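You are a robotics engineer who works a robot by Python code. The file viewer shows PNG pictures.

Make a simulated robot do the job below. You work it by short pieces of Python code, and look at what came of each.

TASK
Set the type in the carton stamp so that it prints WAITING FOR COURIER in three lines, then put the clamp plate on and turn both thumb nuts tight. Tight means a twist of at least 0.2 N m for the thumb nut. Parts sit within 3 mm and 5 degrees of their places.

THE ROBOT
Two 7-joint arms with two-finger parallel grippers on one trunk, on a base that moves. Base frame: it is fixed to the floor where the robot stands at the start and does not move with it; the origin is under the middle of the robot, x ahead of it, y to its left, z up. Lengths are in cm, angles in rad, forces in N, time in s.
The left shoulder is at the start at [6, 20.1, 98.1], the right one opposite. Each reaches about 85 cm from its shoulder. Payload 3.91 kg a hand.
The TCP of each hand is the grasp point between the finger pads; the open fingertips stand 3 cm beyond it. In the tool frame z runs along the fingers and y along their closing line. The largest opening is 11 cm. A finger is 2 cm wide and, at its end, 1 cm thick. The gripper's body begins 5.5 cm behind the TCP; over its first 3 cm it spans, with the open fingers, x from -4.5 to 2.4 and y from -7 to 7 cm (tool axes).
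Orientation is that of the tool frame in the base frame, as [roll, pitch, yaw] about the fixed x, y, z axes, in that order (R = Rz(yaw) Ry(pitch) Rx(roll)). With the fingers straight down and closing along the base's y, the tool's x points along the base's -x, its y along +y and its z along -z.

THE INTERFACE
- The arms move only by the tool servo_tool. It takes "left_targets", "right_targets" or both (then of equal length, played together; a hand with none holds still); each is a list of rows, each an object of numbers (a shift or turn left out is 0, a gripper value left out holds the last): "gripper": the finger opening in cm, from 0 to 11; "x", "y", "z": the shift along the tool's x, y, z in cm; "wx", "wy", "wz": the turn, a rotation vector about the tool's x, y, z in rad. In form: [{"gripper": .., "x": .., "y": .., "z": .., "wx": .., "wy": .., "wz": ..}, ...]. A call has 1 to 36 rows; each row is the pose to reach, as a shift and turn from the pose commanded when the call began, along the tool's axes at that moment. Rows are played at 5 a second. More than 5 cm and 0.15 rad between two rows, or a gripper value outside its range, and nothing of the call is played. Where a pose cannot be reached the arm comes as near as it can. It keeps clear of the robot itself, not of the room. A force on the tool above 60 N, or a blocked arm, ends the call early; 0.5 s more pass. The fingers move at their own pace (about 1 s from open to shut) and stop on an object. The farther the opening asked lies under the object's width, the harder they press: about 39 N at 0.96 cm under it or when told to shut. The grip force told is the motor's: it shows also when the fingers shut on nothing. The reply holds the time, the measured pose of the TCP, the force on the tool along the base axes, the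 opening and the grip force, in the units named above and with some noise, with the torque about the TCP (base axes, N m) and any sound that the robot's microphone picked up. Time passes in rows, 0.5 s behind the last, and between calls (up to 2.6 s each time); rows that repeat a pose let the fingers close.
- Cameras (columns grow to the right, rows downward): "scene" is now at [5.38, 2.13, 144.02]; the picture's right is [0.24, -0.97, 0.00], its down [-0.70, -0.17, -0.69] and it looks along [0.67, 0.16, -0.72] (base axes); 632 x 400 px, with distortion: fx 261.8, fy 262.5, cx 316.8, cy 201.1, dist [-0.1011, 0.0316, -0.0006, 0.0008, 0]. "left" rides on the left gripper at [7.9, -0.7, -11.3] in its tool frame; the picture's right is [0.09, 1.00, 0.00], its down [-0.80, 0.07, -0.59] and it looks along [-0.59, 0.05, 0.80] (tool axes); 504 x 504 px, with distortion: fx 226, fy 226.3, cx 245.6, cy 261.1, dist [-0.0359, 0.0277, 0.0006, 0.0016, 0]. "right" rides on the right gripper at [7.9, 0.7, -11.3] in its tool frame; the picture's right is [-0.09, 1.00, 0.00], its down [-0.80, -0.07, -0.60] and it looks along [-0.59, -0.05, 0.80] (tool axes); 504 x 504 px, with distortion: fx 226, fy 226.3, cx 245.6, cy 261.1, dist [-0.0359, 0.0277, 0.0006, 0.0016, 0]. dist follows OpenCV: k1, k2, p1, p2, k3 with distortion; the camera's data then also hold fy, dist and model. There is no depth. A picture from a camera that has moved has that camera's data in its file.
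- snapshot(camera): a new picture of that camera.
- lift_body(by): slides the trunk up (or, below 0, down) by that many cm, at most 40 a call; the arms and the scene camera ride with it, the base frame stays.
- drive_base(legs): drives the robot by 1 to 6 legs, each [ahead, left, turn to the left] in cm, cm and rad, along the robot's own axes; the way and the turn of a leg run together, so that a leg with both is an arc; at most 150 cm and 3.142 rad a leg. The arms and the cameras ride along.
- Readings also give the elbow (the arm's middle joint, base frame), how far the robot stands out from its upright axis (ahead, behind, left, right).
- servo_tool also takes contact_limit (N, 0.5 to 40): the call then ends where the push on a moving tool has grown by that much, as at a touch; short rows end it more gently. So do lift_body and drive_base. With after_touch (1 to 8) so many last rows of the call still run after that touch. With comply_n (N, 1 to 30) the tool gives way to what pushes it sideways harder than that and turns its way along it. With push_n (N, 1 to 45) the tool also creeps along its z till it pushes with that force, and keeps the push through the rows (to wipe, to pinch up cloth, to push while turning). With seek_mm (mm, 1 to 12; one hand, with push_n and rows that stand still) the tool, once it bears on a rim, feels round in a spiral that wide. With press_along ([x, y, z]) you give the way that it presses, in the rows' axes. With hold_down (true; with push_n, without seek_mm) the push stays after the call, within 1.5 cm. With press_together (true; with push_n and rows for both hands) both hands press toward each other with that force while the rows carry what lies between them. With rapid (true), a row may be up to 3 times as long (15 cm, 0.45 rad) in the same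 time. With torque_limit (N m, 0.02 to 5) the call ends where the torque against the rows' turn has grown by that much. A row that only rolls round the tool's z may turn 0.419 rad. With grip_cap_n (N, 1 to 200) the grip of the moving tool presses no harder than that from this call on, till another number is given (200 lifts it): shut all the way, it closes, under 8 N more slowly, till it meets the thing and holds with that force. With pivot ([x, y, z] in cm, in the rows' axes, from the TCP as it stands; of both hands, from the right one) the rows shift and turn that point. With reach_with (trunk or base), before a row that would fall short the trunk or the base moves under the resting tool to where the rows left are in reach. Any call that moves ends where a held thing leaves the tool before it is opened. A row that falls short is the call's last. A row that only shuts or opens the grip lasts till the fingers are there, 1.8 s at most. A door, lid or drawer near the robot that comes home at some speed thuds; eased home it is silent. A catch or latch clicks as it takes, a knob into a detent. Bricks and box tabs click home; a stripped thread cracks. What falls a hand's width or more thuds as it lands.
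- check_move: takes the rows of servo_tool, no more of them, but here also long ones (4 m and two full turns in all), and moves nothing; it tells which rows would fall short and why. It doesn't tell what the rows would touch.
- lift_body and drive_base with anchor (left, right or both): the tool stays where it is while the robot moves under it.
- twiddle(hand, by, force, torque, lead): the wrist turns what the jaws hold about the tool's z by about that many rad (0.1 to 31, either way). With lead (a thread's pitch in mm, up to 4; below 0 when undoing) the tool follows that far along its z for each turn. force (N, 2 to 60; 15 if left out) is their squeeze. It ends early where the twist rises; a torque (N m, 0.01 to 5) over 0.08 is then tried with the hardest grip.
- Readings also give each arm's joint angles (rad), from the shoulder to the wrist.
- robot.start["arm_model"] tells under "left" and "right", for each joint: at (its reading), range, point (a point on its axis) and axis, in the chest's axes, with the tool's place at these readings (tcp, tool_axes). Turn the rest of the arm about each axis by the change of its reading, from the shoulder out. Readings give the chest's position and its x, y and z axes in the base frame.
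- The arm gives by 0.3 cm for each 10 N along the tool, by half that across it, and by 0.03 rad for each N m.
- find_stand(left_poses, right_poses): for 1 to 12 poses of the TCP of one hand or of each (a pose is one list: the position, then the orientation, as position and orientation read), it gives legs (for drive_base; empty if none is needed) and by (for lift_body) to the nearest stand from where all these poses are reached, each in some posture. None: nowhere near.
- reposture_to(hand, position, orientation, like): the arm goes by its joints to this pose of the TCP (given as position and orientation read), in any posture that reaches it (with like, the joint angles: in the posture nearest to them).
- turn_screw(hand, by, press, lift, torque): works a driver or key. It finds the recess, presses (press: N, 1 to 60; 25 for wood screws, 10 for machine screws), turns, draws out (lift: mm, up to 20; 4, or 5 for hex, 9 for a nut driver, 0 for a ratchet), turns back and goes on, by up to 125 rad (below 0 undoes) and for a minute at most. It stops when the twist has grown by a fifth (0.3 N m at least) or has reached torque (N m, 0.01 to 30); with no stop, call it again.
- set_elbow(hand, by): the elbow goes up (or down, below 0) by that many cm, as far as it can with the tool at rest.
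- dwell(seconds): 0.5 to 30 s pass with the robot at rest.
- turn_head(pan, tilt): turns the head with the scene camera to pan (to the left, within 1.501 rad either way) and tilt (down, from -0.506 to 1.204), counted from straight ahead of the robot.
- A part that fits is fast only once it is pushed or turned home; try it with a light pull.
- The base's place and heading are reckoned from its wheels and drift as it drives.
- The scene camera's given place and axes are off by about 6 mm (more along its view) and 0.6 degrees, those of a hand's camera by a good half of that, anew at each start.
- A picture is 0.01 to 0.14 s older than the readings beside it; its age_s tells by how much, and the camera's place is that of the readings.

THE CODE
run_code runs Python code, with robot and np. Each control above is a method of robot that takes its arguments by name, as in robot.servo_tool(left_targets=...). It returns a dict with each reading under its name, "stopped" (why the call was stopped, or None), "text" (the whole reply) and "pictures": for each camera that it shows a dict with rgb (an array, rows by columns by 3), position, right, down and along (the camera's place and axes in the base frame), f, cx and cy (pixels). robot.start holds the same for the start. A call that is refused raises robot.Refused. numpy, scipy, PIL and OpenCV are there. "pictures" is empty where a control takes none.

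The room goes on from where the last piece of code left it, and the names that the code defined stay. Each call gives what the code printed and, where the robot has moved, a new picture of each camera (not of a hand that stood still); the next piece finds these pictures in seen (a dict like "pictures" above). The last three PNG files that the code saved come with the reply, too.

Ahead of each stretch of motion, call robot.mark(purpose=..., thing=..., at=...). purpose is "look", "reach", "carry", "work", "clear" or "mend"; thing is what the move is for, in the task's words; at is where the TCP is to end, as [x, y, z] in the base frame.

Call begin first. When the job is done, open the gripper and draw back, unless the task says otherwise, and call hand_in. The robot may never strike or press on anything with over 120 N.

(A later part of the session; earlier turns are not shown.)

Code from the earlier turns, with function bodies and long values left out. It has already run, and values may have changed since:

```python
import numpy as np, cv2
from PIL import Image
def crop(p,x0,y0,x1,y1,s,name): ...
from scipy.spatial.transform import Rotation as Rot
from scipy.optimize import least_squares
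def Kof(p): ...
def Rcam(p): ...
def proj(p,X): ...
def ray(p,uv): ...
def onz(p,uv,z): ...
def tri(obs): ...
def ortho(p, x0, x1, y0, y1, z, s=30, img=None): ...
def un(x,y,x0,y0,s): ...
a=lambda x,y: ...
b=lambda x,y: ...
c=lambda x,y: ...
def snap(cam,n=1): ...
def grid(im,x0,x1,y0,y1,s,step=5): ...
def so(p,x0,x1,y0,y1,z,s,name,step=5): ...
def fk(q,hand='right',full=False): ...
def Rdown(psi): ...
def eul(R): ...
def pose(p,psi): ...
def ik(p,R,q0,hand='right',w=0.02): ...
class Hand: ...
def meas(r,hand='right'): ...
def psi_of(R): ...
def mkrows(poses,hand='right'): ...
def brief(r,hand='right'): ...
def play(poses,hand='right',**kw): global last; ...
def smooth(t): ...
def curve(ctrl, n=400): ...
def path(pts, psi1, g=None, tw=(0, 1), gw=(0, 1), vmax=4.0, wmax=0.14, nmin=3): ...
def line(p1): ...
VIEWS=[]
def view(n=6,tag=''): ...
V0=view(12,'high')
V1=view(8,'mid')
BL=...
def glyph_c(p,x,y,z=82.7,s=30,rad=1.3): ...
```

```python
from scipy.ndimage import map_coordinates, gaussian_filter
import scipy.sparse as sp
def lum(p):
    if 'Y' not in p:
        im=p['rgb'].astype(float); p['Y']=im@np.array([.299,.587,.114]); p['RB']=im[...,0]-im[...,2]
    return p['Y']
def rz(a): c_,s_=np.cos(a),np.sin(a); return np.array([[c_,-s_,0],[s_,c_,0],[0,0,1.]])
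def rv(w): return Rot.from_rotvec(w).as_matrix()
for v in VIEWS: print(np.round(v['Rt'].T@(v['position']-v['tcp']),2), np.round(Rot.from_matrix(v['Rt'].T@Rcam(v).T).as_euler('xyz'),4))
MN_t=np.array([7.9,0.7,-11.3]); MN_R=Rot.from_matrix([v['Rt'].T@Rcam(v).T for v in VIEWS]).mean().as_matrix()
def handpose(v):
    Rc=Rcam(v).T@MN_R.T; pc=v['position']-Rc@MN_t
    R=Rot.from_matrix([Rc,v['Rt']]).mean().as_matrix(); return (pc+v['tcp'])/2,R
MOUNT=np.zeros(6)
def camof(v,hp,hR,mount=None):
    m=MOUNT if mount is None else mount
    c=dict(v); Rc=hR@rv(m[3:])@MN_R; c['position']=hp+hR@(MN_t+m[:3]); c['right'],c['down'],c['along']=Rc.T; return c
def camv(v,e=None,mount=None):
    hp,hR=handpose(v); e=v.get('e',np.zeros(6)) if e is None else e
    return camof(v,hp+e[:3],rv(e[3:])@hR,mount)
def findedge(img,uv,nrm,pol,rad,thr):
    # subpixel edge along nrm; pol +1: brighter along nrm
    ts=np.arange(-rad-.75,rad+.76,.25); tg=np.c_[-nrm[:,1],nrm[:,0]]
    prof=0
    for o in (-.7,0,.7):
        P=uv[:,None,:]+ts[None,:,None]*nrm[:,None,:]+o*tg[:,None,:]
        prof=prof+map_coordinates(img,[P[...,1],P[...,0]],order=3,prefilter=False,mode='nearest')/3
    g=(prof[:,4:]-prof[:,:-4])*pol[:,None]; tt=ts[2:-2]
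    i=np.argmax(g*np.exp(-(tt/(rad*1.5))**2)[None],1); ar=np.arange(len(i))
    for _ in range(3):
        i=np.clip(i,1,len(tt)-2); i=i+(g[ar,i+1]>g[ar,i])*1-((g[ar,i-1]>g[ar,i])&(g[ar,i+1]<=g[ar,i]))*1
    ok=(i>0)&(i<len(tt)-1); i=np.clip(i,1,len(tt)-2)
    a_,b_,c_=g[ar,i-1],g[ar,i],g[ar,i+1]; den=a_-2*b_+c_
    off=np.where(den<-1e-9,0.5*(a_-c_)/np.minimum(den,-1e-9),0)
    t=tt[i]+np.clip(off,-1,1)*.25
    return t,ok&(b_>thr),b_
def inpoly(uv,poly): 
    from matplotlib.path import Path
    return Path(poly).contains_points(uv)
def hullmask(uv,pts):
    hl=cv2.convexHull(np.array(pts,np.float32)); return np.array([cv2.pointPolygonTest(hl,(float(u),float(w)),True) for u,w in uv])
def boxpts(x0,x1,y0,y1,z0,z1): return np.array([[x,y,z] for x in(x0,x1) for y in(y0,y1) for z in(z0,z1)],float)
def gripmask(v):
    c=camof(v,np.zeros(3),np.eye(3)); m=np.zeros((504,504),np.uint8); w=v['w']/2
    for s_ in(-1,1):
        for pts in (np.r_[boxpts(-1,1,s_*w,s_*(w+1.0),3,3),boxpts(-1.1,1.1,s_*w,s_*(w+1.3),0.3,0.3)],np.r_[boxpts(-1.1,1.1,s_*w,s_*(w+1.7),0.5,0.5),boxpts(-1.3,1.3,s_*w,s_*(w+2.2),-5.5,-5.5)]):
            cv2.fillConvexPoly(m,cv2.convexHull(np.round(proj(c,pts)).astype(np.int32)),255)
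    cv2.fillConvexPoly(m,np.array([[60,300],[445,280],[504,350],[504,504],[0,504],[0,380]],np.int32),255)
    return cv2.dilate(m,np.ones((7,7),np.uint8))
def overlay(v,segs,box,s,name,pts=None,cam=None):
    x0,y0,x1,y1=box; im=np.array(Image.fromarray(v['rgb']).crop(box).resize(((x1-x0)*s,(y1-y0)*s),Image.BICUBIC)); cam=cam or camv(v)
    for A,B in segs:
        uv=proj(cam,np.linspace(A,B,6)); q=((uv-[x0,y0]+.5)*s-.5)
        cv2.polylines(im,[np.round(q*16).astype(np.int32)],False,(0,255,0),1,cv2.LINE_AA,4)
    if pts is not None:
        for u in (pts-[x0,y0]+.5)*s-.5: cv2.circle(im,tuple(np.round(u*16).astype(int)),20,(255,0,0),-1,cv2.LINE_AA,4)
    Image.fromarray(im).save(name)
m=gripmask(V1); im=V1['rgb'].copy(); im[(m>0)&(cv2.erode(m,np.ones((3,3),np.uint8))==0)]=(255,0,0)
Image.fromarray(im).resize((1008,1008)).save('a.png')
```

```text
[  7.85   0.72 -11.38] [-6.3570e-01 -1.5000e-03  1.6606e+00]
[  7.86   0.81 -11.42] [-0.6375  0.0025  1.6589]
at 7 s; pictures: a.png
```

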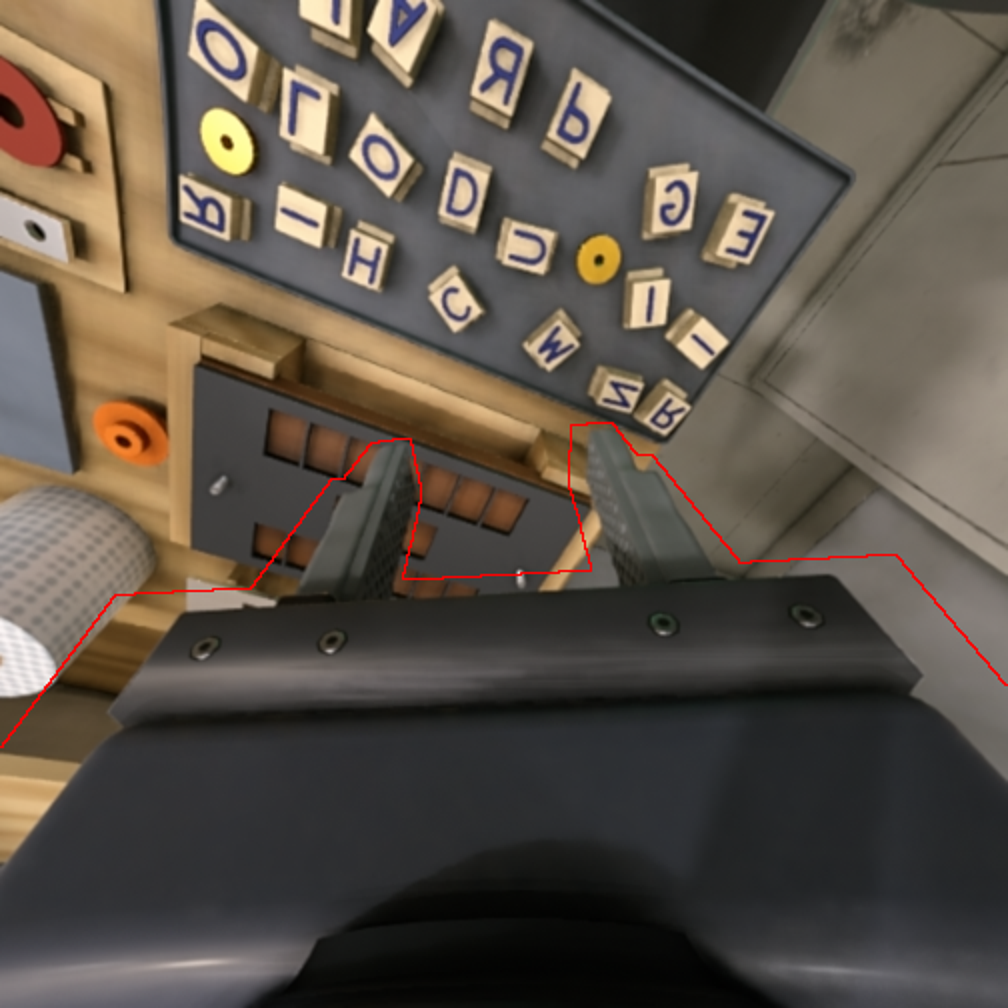

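```python
G=dict(sx=74.0,sy=18.8,sz=87.6,sa=np.radians(-2.6),pitch=2.5,rp=4.5,pw=2.3,pl=3.5,ow=25.8,ol=14.5,bw=2.2,bl=2.6,bz=82.7)
BP={k:np.array([x,y,np.radians(t)]) for k,(x,y,t) in BL.items()}
BP['R2'][1]=4.4
POCK=[(1,k) for k in range(-3,4)]+[(0,k) for k in(-1,0,1)]+[(-1,k) for k in range(-3,4)]
def rect(c,a,hl,hw,z):
    R=rz(a); P=np.array([[hl,-hw,0],[hl,hw,0],[-hl,hw,0],[-hl,-hw,0]])@R.T+[c[0],c[1],z]
    return [(P[i],P[(i+1)%4]) for i in range(4)]   # counter-clockwise from above
def pocket_c(pk,g=None):
    g=g or G; return np.array([g['sx'],g['sy'],g['sz']])+rz(g['sa'])@[pk[0]*g['rp'],pk[1]*g['pitch'],0]
def stamp_segs(g=None):
    g=g or G; out=rect((g['sx'],g['sy']),g['sa'],g['ol']/2,g['ow']/2,g['sz'])
    for pk in POCK: out+=rect(pocket_c(pk,g),g['sa'],g['pl']/2,g['pw']/2,g['sz'])
    return out
def block_segs(b,g=None):
    g=g or G; return rect(b,b[2],g['bl']/2,g['bw']/2,g['bz'])
def measure(v,cam,A,B,pol,rad,thr,img=None,f0=.18,occ=None,step=2.5,mask=True):
    # pol +1: inside (left of A->B seen from above) brighter
    ua,ub=proj(cam,[A,B]); n=int(np.clip(np.linalg.norm(ub-ua)*(1-2*f0)/step,2,30)); fr=np.linspace(f0,1-f0,n)
    X=A+fr[:,None]*(B-A)
    if np.any((X-cam['position'])@cam['along']<2): return None
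    if np.any(np.abs(((X-cam['position'])@Rcam(cam).T)[:,:2]/((X-cam['position'])@cam['along'])[:,None])>1.3): return None
    uv=proj(cam,X); d=(B-A)/np.linalg.norm(B-A); t=proj(cam,X+.01*d)-uv; t/=np.linalg.norm(t,axis=1)[:,None]
    nr=np.c_[-t[:,1],t[:,0]]; inn=proj(cam,X+.01*np.cross([0,0,1.],d))-uv
    nr*=np.sign((inn*nr).sum(1)+1e-12)[:,None]
    ok=(uv>4).all(1)&(uv<499).all(1)
    if 'gm' not in v: v['gm']=gripmask(v)
    ii=np.clip(np.round(uv).astype(int),0,503)
    if mask: ok&=v['gm'][ii[:,1],ii[:,0]]==0
    if occ is not None: ok&=occ[ii[:,1],ii[:,0]]==0
    if not ok.any(): return None
    tt,g_,st=findedge(lum(v) if img is None else img,uv,nr,np.full(n,pol),rad,thr); ok&=g_
    if not ok.any(): return None
    return fr[ok],(uv+tt[:,None]*nr)[ok],nr[ok]
def pocket_pol(cam,A,B):
    d=(B-A)/np.linalg.norm(B-A); inn=np.cross([0,0,1.],d); M=(A+B)/2; w=cam['position']-M
    vis=(w@inn)/w[2]*0.5*226/np.linalg.norm(w)   # wall width in px
    return -1 if vis>1.3 else (1 if vis<-0.6 else 0)
def collect(v,cam,rad,blocks,stamp=True,g=None,bp=None):
    obs=[]; bp=bp or BP
    for k in blocks:
        for i,(A,B) in enumerate(block_segs(bp[k],g)):
            o=measure(v,cam,A,B,1,rad,14)
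            if o: obs.append((k,i)+o)
    if stamp:
        for i,(A,B) in enumerate(stamp_segs(g)):
            if i<4:
                d=(B-A); vis=(cam['position']-A)@np.cross([0,0,1.],d/np.linalg.norm(d))<-2
                o=measure(v,cam,A,B,1 if vis else -1,rad,4,f0=.04,occ=v.get('occ'))
            else:
                if POCK[(i-4)//4] in v.get('filled',[]): continue
                pol=pocket_pol(cam,A,B); o=measure(v,cam,A,B,pol,rad,4,occ=v.get('occ')) if pol else None
            if o: obs.append(('S',i)+o)
    return obs
def bundle(views,gkeys,rads=(3,2,1.5),mount=True,blocks=True,verbose=True):
    global MOUNT
    for rad in rads:
        OB=[collect(v,camv(v),rad,v['blocks'],v.get('stamp',True)) for v in views]
        bk=sorted({o[0] for ob in OB for o in ob}-{'S'}) if blocks else []
        x0=np.r_[[G[k] for k in gkeys],np.array([BP[k] for k in bk]).ravel(),MOUNT if mount else [],np.array([v.get('e',np.zeros(6)) for v in views]).ravel()]
        ng=len(gkeys); nb=3*len(bk); nm=6*mount
        pre=[(np.concatenate([o[2] for o in ob]),np.concatenate([o[3] for o in ob]),np.concatenate([o[4] for o in ob]),np.concatenate([[j]*len(o[2]) for j,o in enumerate(ob)])) for ob in OB]
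        def unpack(x):
            g=dict(G); g.update(zip(gkeys,x[:ng])); bp=dict(BP); bp.update(zip(bk,x[ng:ng+nb].reshape(-1,3)))
            return g,bp,(x[ng+nb:ng+nb+6] if mount else MOUNT),x[ng+nb+nm:].reshape(-1,6)
        HP=[handpose(v) for v in views]
        def f(x,split=False):
            g,bp,m,es=unpack(x); sg={'S':stamp_segs(g)}; out=[]
            for v,ob,(fr,uv,nr,ix),e,(hp,hR) in zip(views,OB,pre,es,HP):
                for o in ob:
                    if o[0] not in sg: sg[o[0]]=block_segs(bp[o[0]],g)
                AB=np.array([sg[o[0]][o[1]] for o in ob])[ix]; X=AB[:,0]+fr[:,None]*(AB[:,1]-AB[:,0])
                d=((proj(camof(v,hp+e[:3],rv(e[3:])@hR,m),X)-uv)*nr).sum(1)
                out.append(d if split else np.sign(d)*np.sqrt(np.log1p((d/.35)**2))*.8)
            if split: return out
            pri=[(es/[.06,.06,.06,.0012,.0012,.0012]).ravel(),m/[.3,.3,.3,.006,.006,.006],(x[ng:ng+nb]-x0[ng:ng+nb])/2]
            return np.concatenate(out+pri)
        res=least_squares(f,x0,x_scale='jac',max_nfev=12)
        g,bp,m,es=unpack(res.x); G.update(g); BP.update(bp); MOUNT=np.array(m)
        for v,e in zip(views,es): v['e']=e.copy()
    if verbose:
        print({k:round(float(x),3) for k,x in G.items()}); print('mount',np.round(MOUNT,4))
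        for v,d in zip(views,f(res.x,True)): print(v['tag'],len(d),'mad %.3f'%np.median(np.abs(d)),np.round(v['e'],3))
    return OB
V0['blocks']=list(BP); V1['blocks']=[k for k in BP if k not in('A','F','T')]
import time; t0=time.time()
OB=bundle([V0,V1],list(G),rads=(3,2,1.5)); print(time.time()-t0)
def allsegs(v): return stamp_segs()+[s for k in v['blocks'] for s in block_segs(BP[k])]
overlay(V1,allsegs(V1),(80,0,400,310),4,'a.png',np.concatenate([o[3] for o in OB[1]]))
overlay(V0,allsegs(V0),(70,60,300,280),5,'b.png',np.concatenate([o[3] for o in OB[0]]))
for k in BP: print(k,np.round(BP[k][:2],2),round(np.degrees(BP[k][2]),1))
```

```text
{'sx': 73.76, 'sy': 18.32, 'sz': 87.191, 'sa': -0.047, 'pitch': 2.466, 'rp': 4.256, 'pw': 2.151, 'pl': 3.663, 'ow': 26.362, 'ol': 14.68, 'bw': 2.247, 'bl': 2.644, 'bz': 82.655}
mount [-0.0223 -0.0703 -0.0004  0.0011 -0.0013  0.0009]
high 398 mad 0.138 [-0.006 -0.003  0.002  0.     0.     0.   ]
mid 494 mad 0.089 [ 0.006  0.004 -0.002 -0.    -0.    -0.   ]
7.735051393508911
R1 [60.4  35.25] -10.9
N [60.2  31.36] 95.4
W [58.81 25.66] -27.2
C [58.58 18.87] 54.8
H [58.12 13.03] -2.1
I1 [57.17  9.18] 87.6
R2 [58.62  4.09] 87.6
I2 [55.36 34.8 ] 74.1
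I3 [54.45 30.26] 25.8
U [54.23 21.97] -82.8
D [53.1 17.6] 1.4
O1 [53.03 12.97] 66.6
L [52.69  8.95] -1.0
O2 [51.88  5.22] 74.7
E [49.37 33.4 ] 187.6
G [49.49 28.78] 205.8
P [48.   22.16] -5.1
R3 [47.82 17.85] 178.5
A [47.95 12.94] -18.3
F [48.09  9.57] 182.9
T [47.57  5.4 ] 126.9
at 7 s; pictures: a.png, b.png
```

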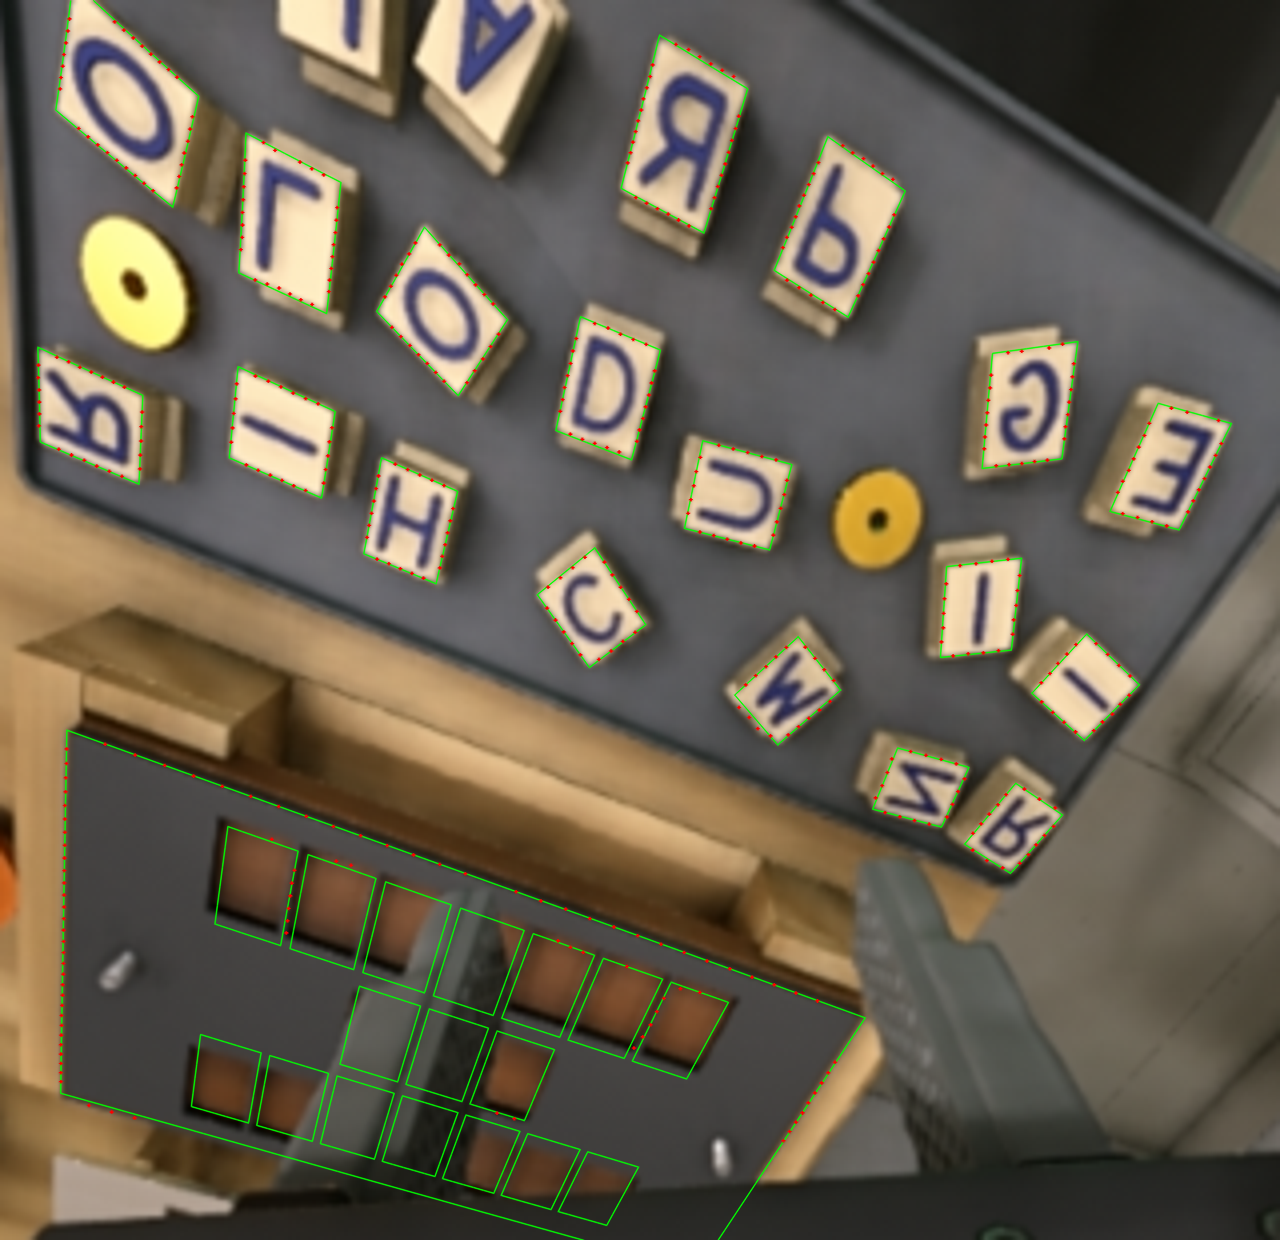

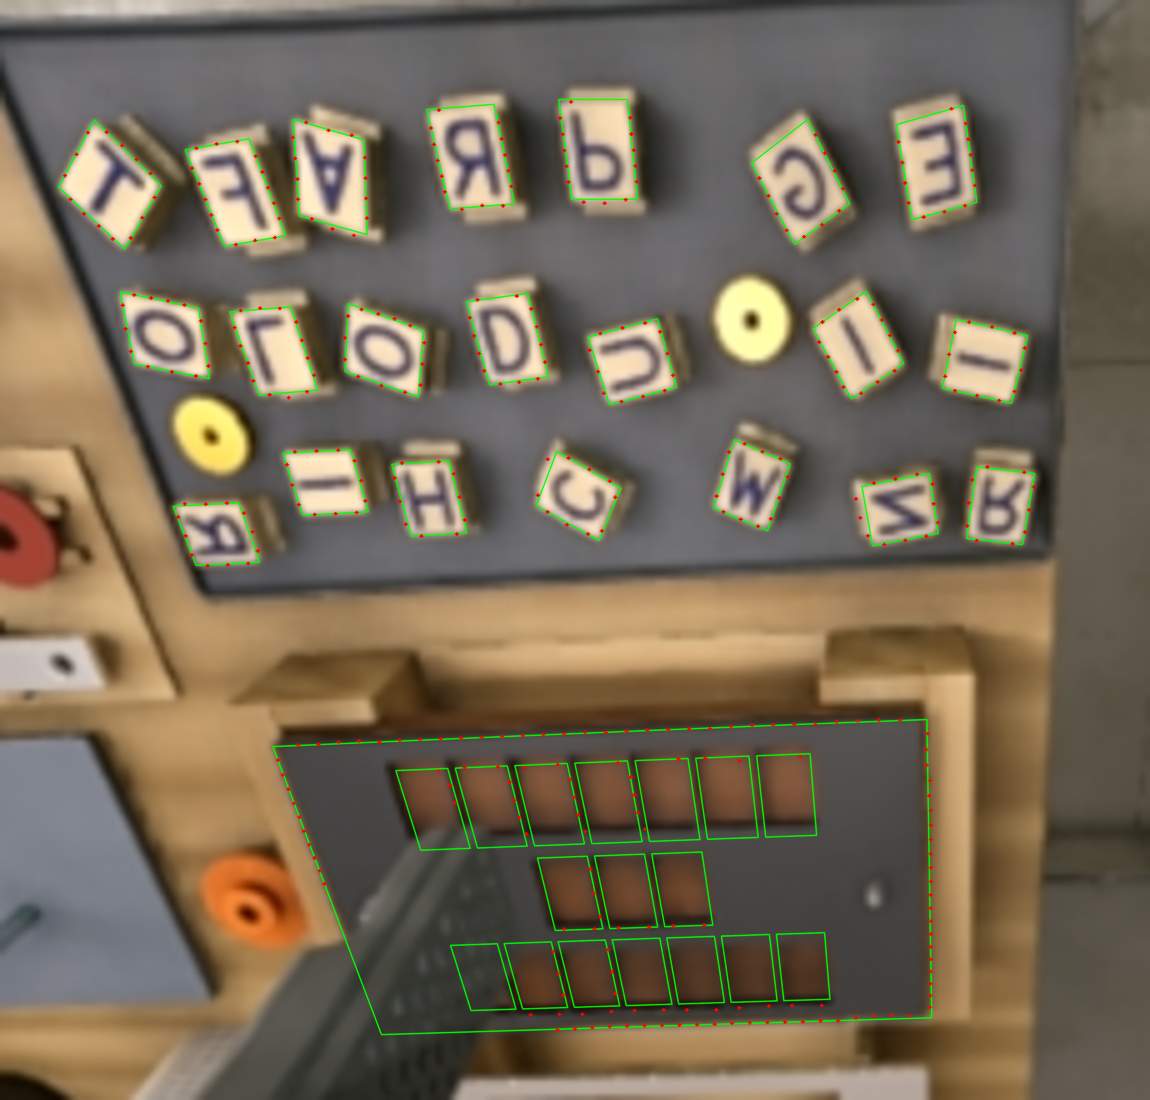

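```python
G.update(pitch=2.55,rp=4.7,pw=2.35,pl=3.5)
OB=bundle([V0,V1],list(G),rads=(2,1.5,1.5))
overlay(V1,allsegs(V1),(80,160,320,310),5,'a.png',np.concatenate([o[3] for o in OB[1]]))
crop(V1,80,20,180,130,11,'b.png')
crop(V1,240,70,380,230,8,'c.png')
```

```text
{'sx': 73.735, 'sy': 18.337, 'sz': 87.229, 'sa': -0.047, 'pitch': 2.464, 'rp': 4.637, 'pw': 2.153, 'pl': 3.637, 'ow': 26.318, 'ol': 14.649, 'bw': 2.245, 'bl': 2.642, 'bz': 82.673}
mount [-0.0492 -0.0782 -0.0005  0.0007 -0.001   0.0009]
high 388 mad 0.132 [-0.006 -0.006  0.004  0.     0.     0.   ]
mid 503 mad 0.087 [ 0.006  0.006 -0.004 -0.    -0.    -0.   ]
at 7 s; pictures: a.png, b.png, c.png
```

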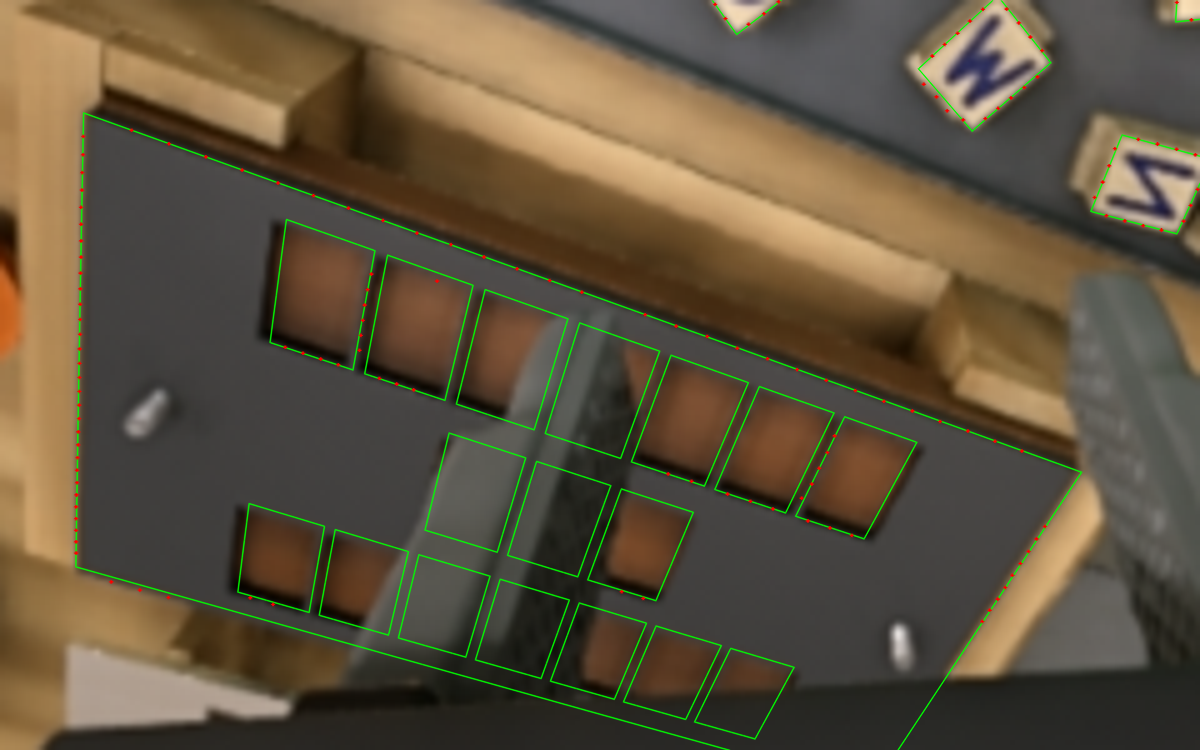

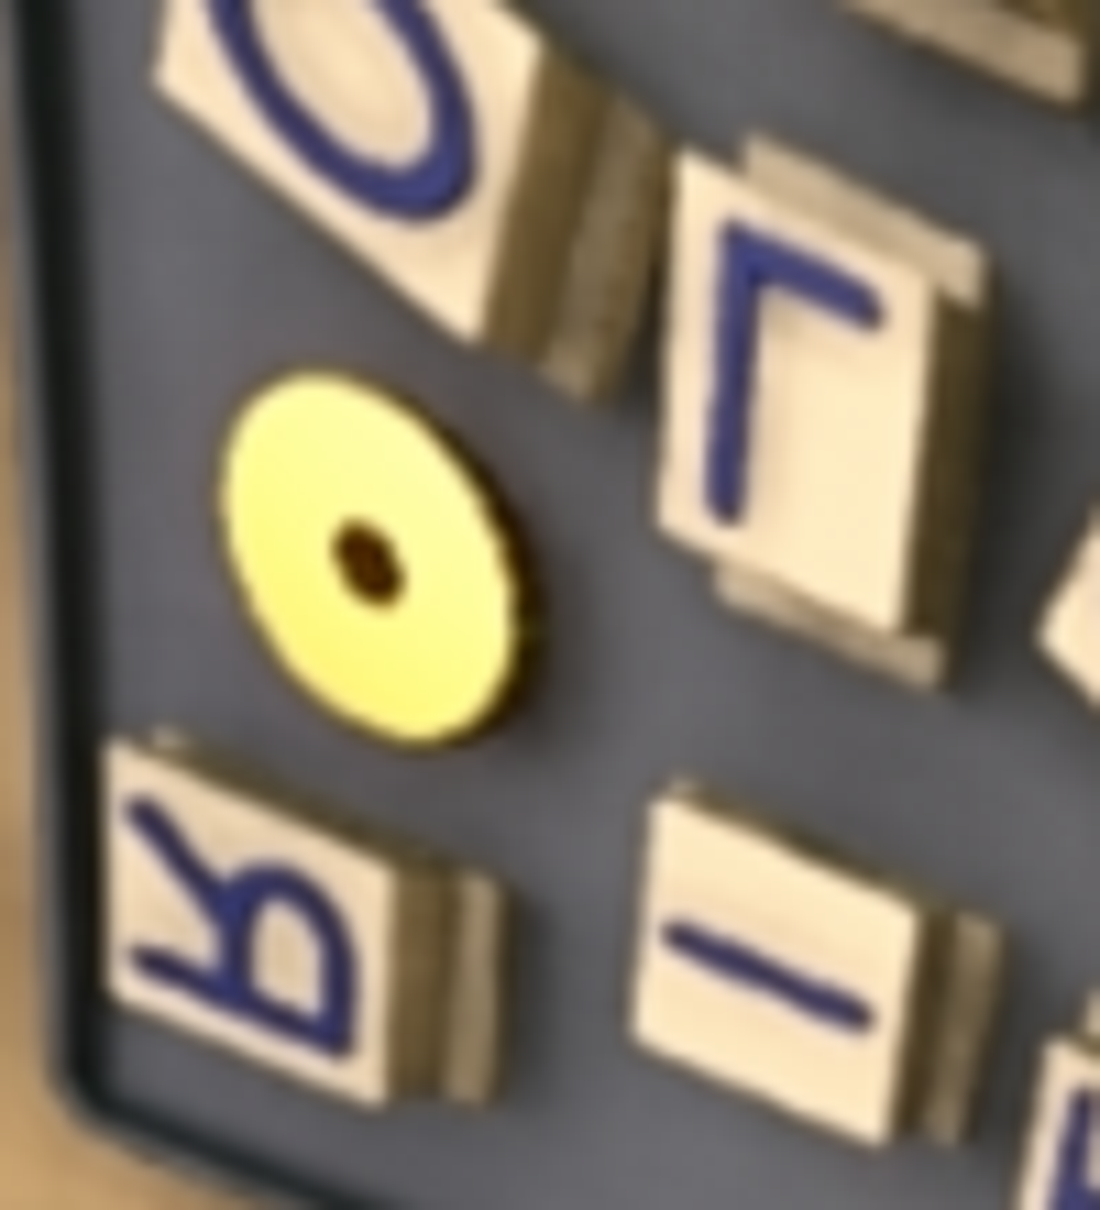

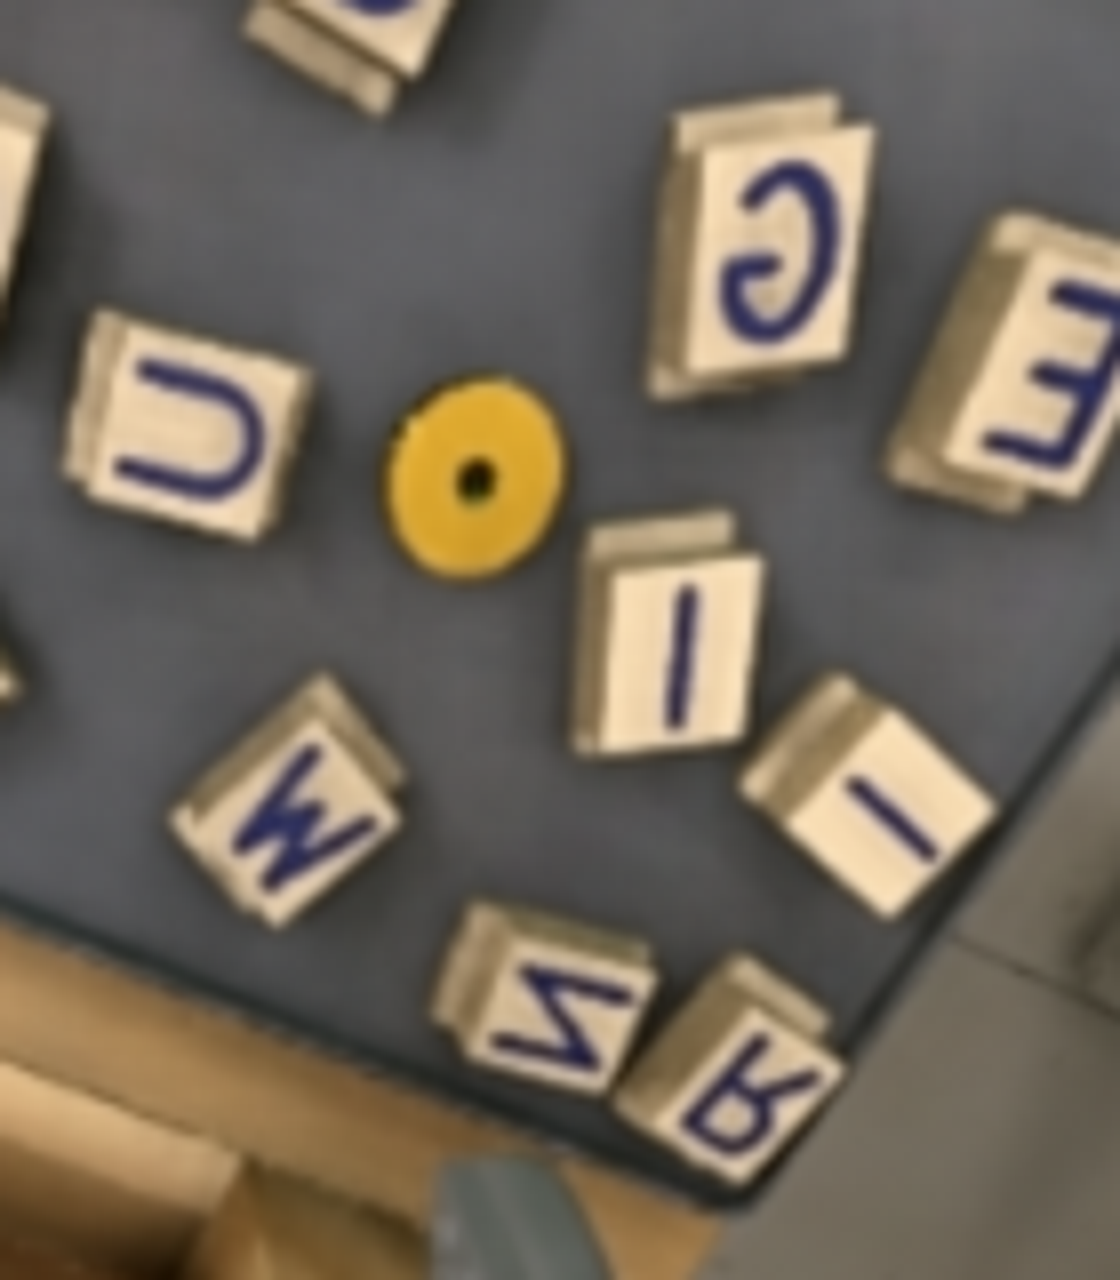

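```python
def pocket_pol(cam,A,B):
    d=(B-A)/np.linalg.norm(B-A); inn=np.cross([0,0,1.],d); M=(A+B)/2; w=cam['position']-M
    vis=(w@inn)/w[2]*0.5*226/np.linalg.norm(w)
    return -1 if vis>0.8 else 0
G.update(pitch=2.55,rp=4.65,pw=2.35,pl=3.55)
OB=bundle([V0,V1],list(G),rads=(2,1.5,1.5))
overlay(V1,allsegs(V1),(80,160,320,310),5,'a.png',np.concatenate([o[3] for o in OB[1]]))
c0,c1=camv(V0),camv(V1)
def darkc(v,uv,r=3):
    Y=lum(v); u=np.array(uv,float)
    for _ in range(4):
        gx,gy=np.meshgrid(np.arange(-r,r+.01,.25),np.arange(-r,r+.01,.25)); val=map_coordinates(Y,[u[1]+gy,u[0]+gx],order=1); m=np.hypot(gx,gy)<=r
        w=np.clip((val[m].max()+val[m].min())/2-val,0,None)*m; u=u+[(w*gx).sum()/w.sum(),(w*gy).sum()/w.sum()]
    return u
NUT={}
for k,X in (('n1',[53.3,26.4,81.8]),('n2',[55.2,5.0,81.8])):
    NUT[k],e=tri([(c0,darkc(V0,proj(c0,X)[0])),(c1,darkc(V1,proj(c1,X)[0]))]); print(k,NUT[k],e)
def block_all(b,fl=3.4,zf=81.0,z0=80.4,zt=None):
    zt=zt or G['bz']; t=rect(b,b[2],G['bl']/2,G['bw']/2,zt); m=rect(b,b[2],G['bl']/2,G['bw']/2,zf); f=rect(b,b[2],fl/2,G['bw']/2,zf); o=rect(b,b[2],fl/2,G['bw']/2,z0)
    return t+f+o+[(t[i][0],m[i][0]) for i in range(4)]+[m[0],m[2]]
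def circ(c,r,n=24): 
    P=[np.array(c)+[r*np.cos(a),r*np.sin(a),0] for a in np.linspace(0,2*np.pi,n+1)]; return list(zip(P[:-1],P[1:]))
overlay(V1,[s for k in V1['blocks'] for s in block_all(BP[k])]+circ(NUT['n2'],1.4),(80,20,180,130),11,'b.png')
overlay(V1,[s for k in V1['blocks'] for s in block_all(BP[k])]+circ(NUT['n1'],1.4),(240,70,380,230),8,'c.png')
```

```text
{'sx': 73.714, 'sy': 18.329, 'sz': 87.251, 'sa': -0.047, 'pitch': 2.473, 'rp': 4.637, 'pw': 2.742, 'pl': 3.633, 'ow': 26.304, 'ol': 14.644, 'bw': 2.246, 'bl': 2.643, 'bz': 82.667}
mount [-0.0345 -0.0747 -0.0005  0.001  -0.0011  0.0009]
high 397 mad 0.126 [-0.006 -0.005  0.002  0.     0.     0.   ]
mid 523 mad 0.084 [ 0.006  0.005 -0.002 -0.    -0.    -0.   ]
n1 [53.39514519 26.39250493 81.54266106] [array([-0., -0.]), array([-0.,  0.])]
n2 [55.328562    4.70164114 81.40731008] [array([-0., -0.]), array([0. , 0.1])]
at 7 s; pictures: a.png, b.png, c.png
```

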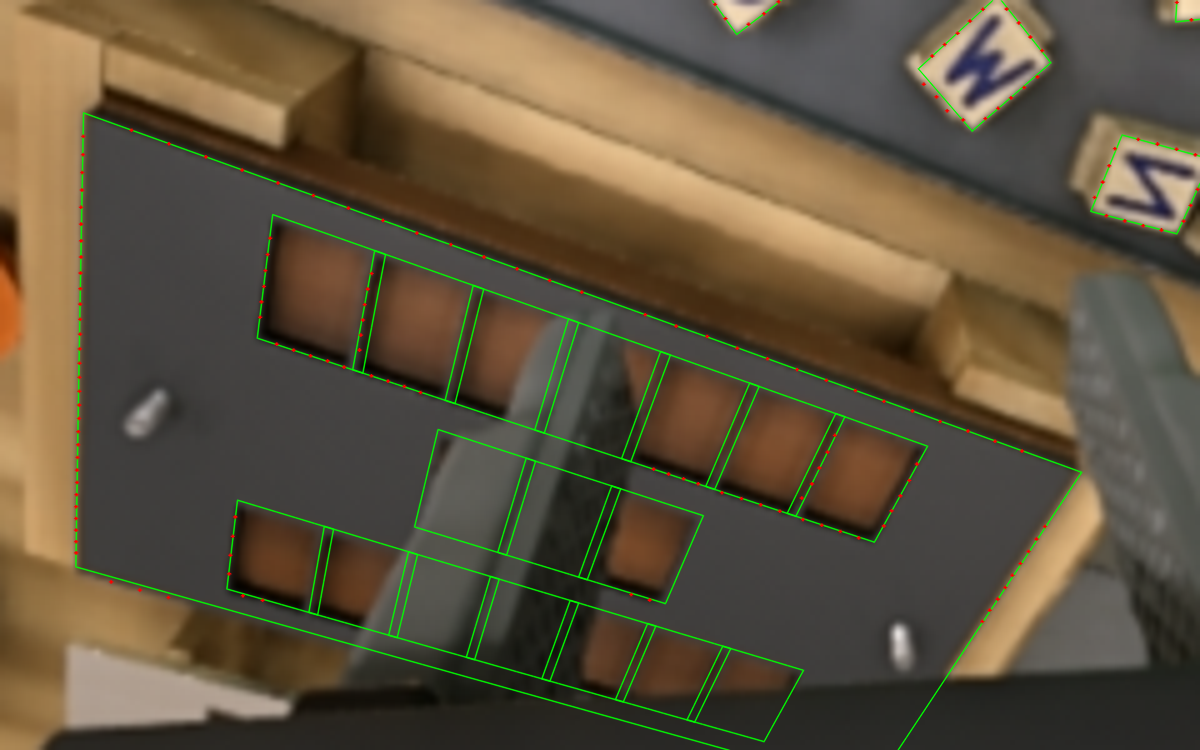

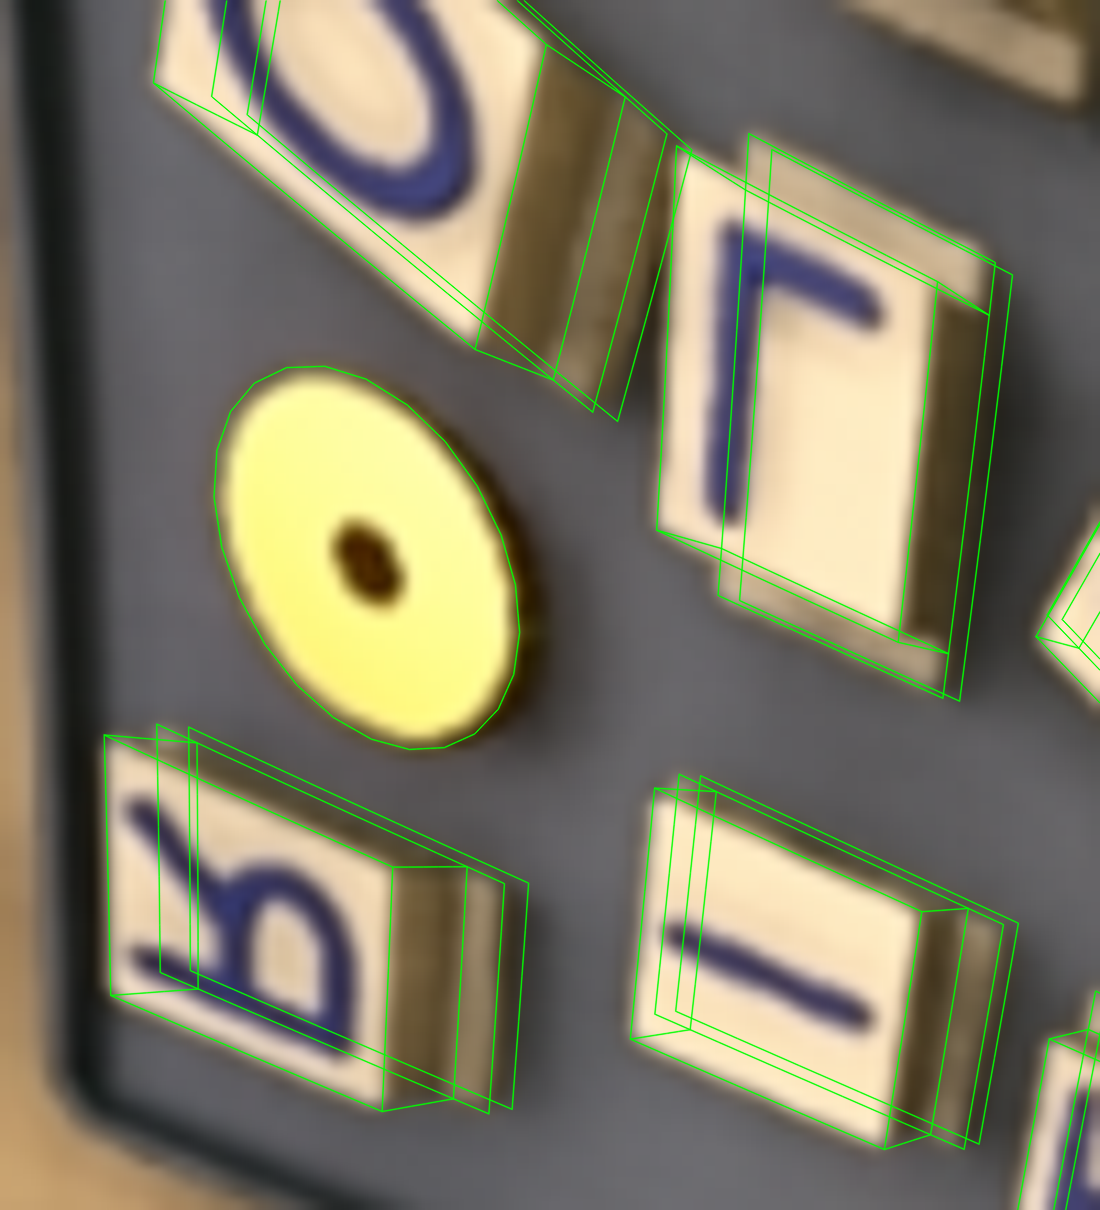

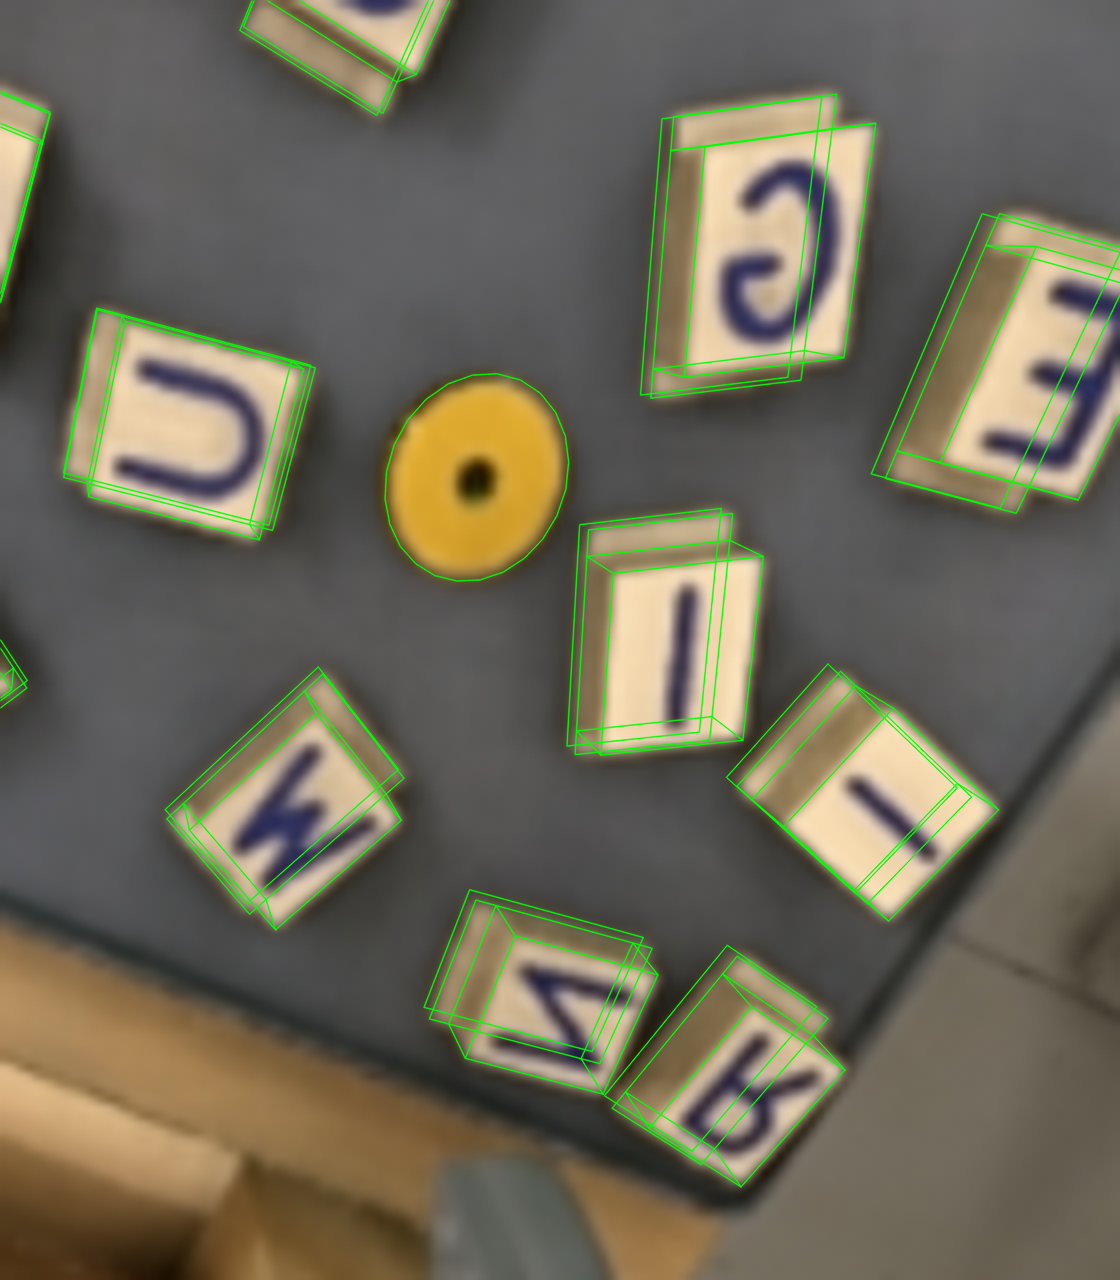

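```python
def sample(cam,X,img): 
    uv=proj(cam,X.reshape(-1,3)); return map_coordinates(img,[uv[:,1],uv[:,0]],order=3,mode='nearest').reshape(X.shape[:-1])
def sframe(u,w,z=0): 
    U,W=np.meshgrid(u,w,indexing='ij'); return np.stack([U,W,np.full_like(U,z)],-1)@rz(G['sa']).T+[G['sx'],G['sy'],G['sz']]
def plot(xs,curves,name,Wd=1400,Hd=500,step=1):
    im=np.full((Hd,Wd,3),255,np.uint8); lo=min(c.min() for c in curves); hi=max(c.max() for c in curves)
    fx=lambda x:(x-xs[0])/(xs[-1]-xs[0])*(Wd-1)
    for x in np.arange(np.ceil(xs[0]/step)*step,xs[-1],step): cv2.line(im,(int(fx(x)),0),(int(fx(x)),Hd),(220,220,220)); cv2.putText(im,'%g'%round(x,2),(int(fx(x)),12),0,.4,(0,0,0))
    for c_,col in zip(curves,[(255,0,0),(0,150,0),(0,0,255),(200,0,200),(0,0,0),(0,180,180)]):
        cv2.polylines(im,[np.c_[fx(xs),(hi-c_)/(hi-lo)*(Hd-30)+20].astype(np.int32)],False,col,1,cv2.LINE_AA)
    Image.fromarray(im).save(name)
ws=np.arange(-10,10,.02); X=sframe(np.arange(-5.8,-4.0,.1),ws); lum(V1); lum(V0)
c0,c1=camv(V0),camv(V1)
plot(ws,[sample(c1,X,V1['Y']).mean(0),sample(c1,X,V1['RB']).mean(0),sample(c0,X,V0['Y']).mean(0),sample(c0,X,V0['RB']).mean(0)],'a.png')
us=np.arange(-8,8,.02); X=sframe(us,np.arange(-8.2,-7,.1)); X2=sframe(us,np.arange(2,3,.1))
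plot(us,[sample(c1,X,V1['Y']).mean(1),sample(c1,X,V1['RB']).mean(1),sample(c1,X2,V1['Y']).mean(1),sample(c1,X2,V1['RB']).mean(1)],'b.png')
```

```text
at 7 s; pictures: a.png, b.png
```

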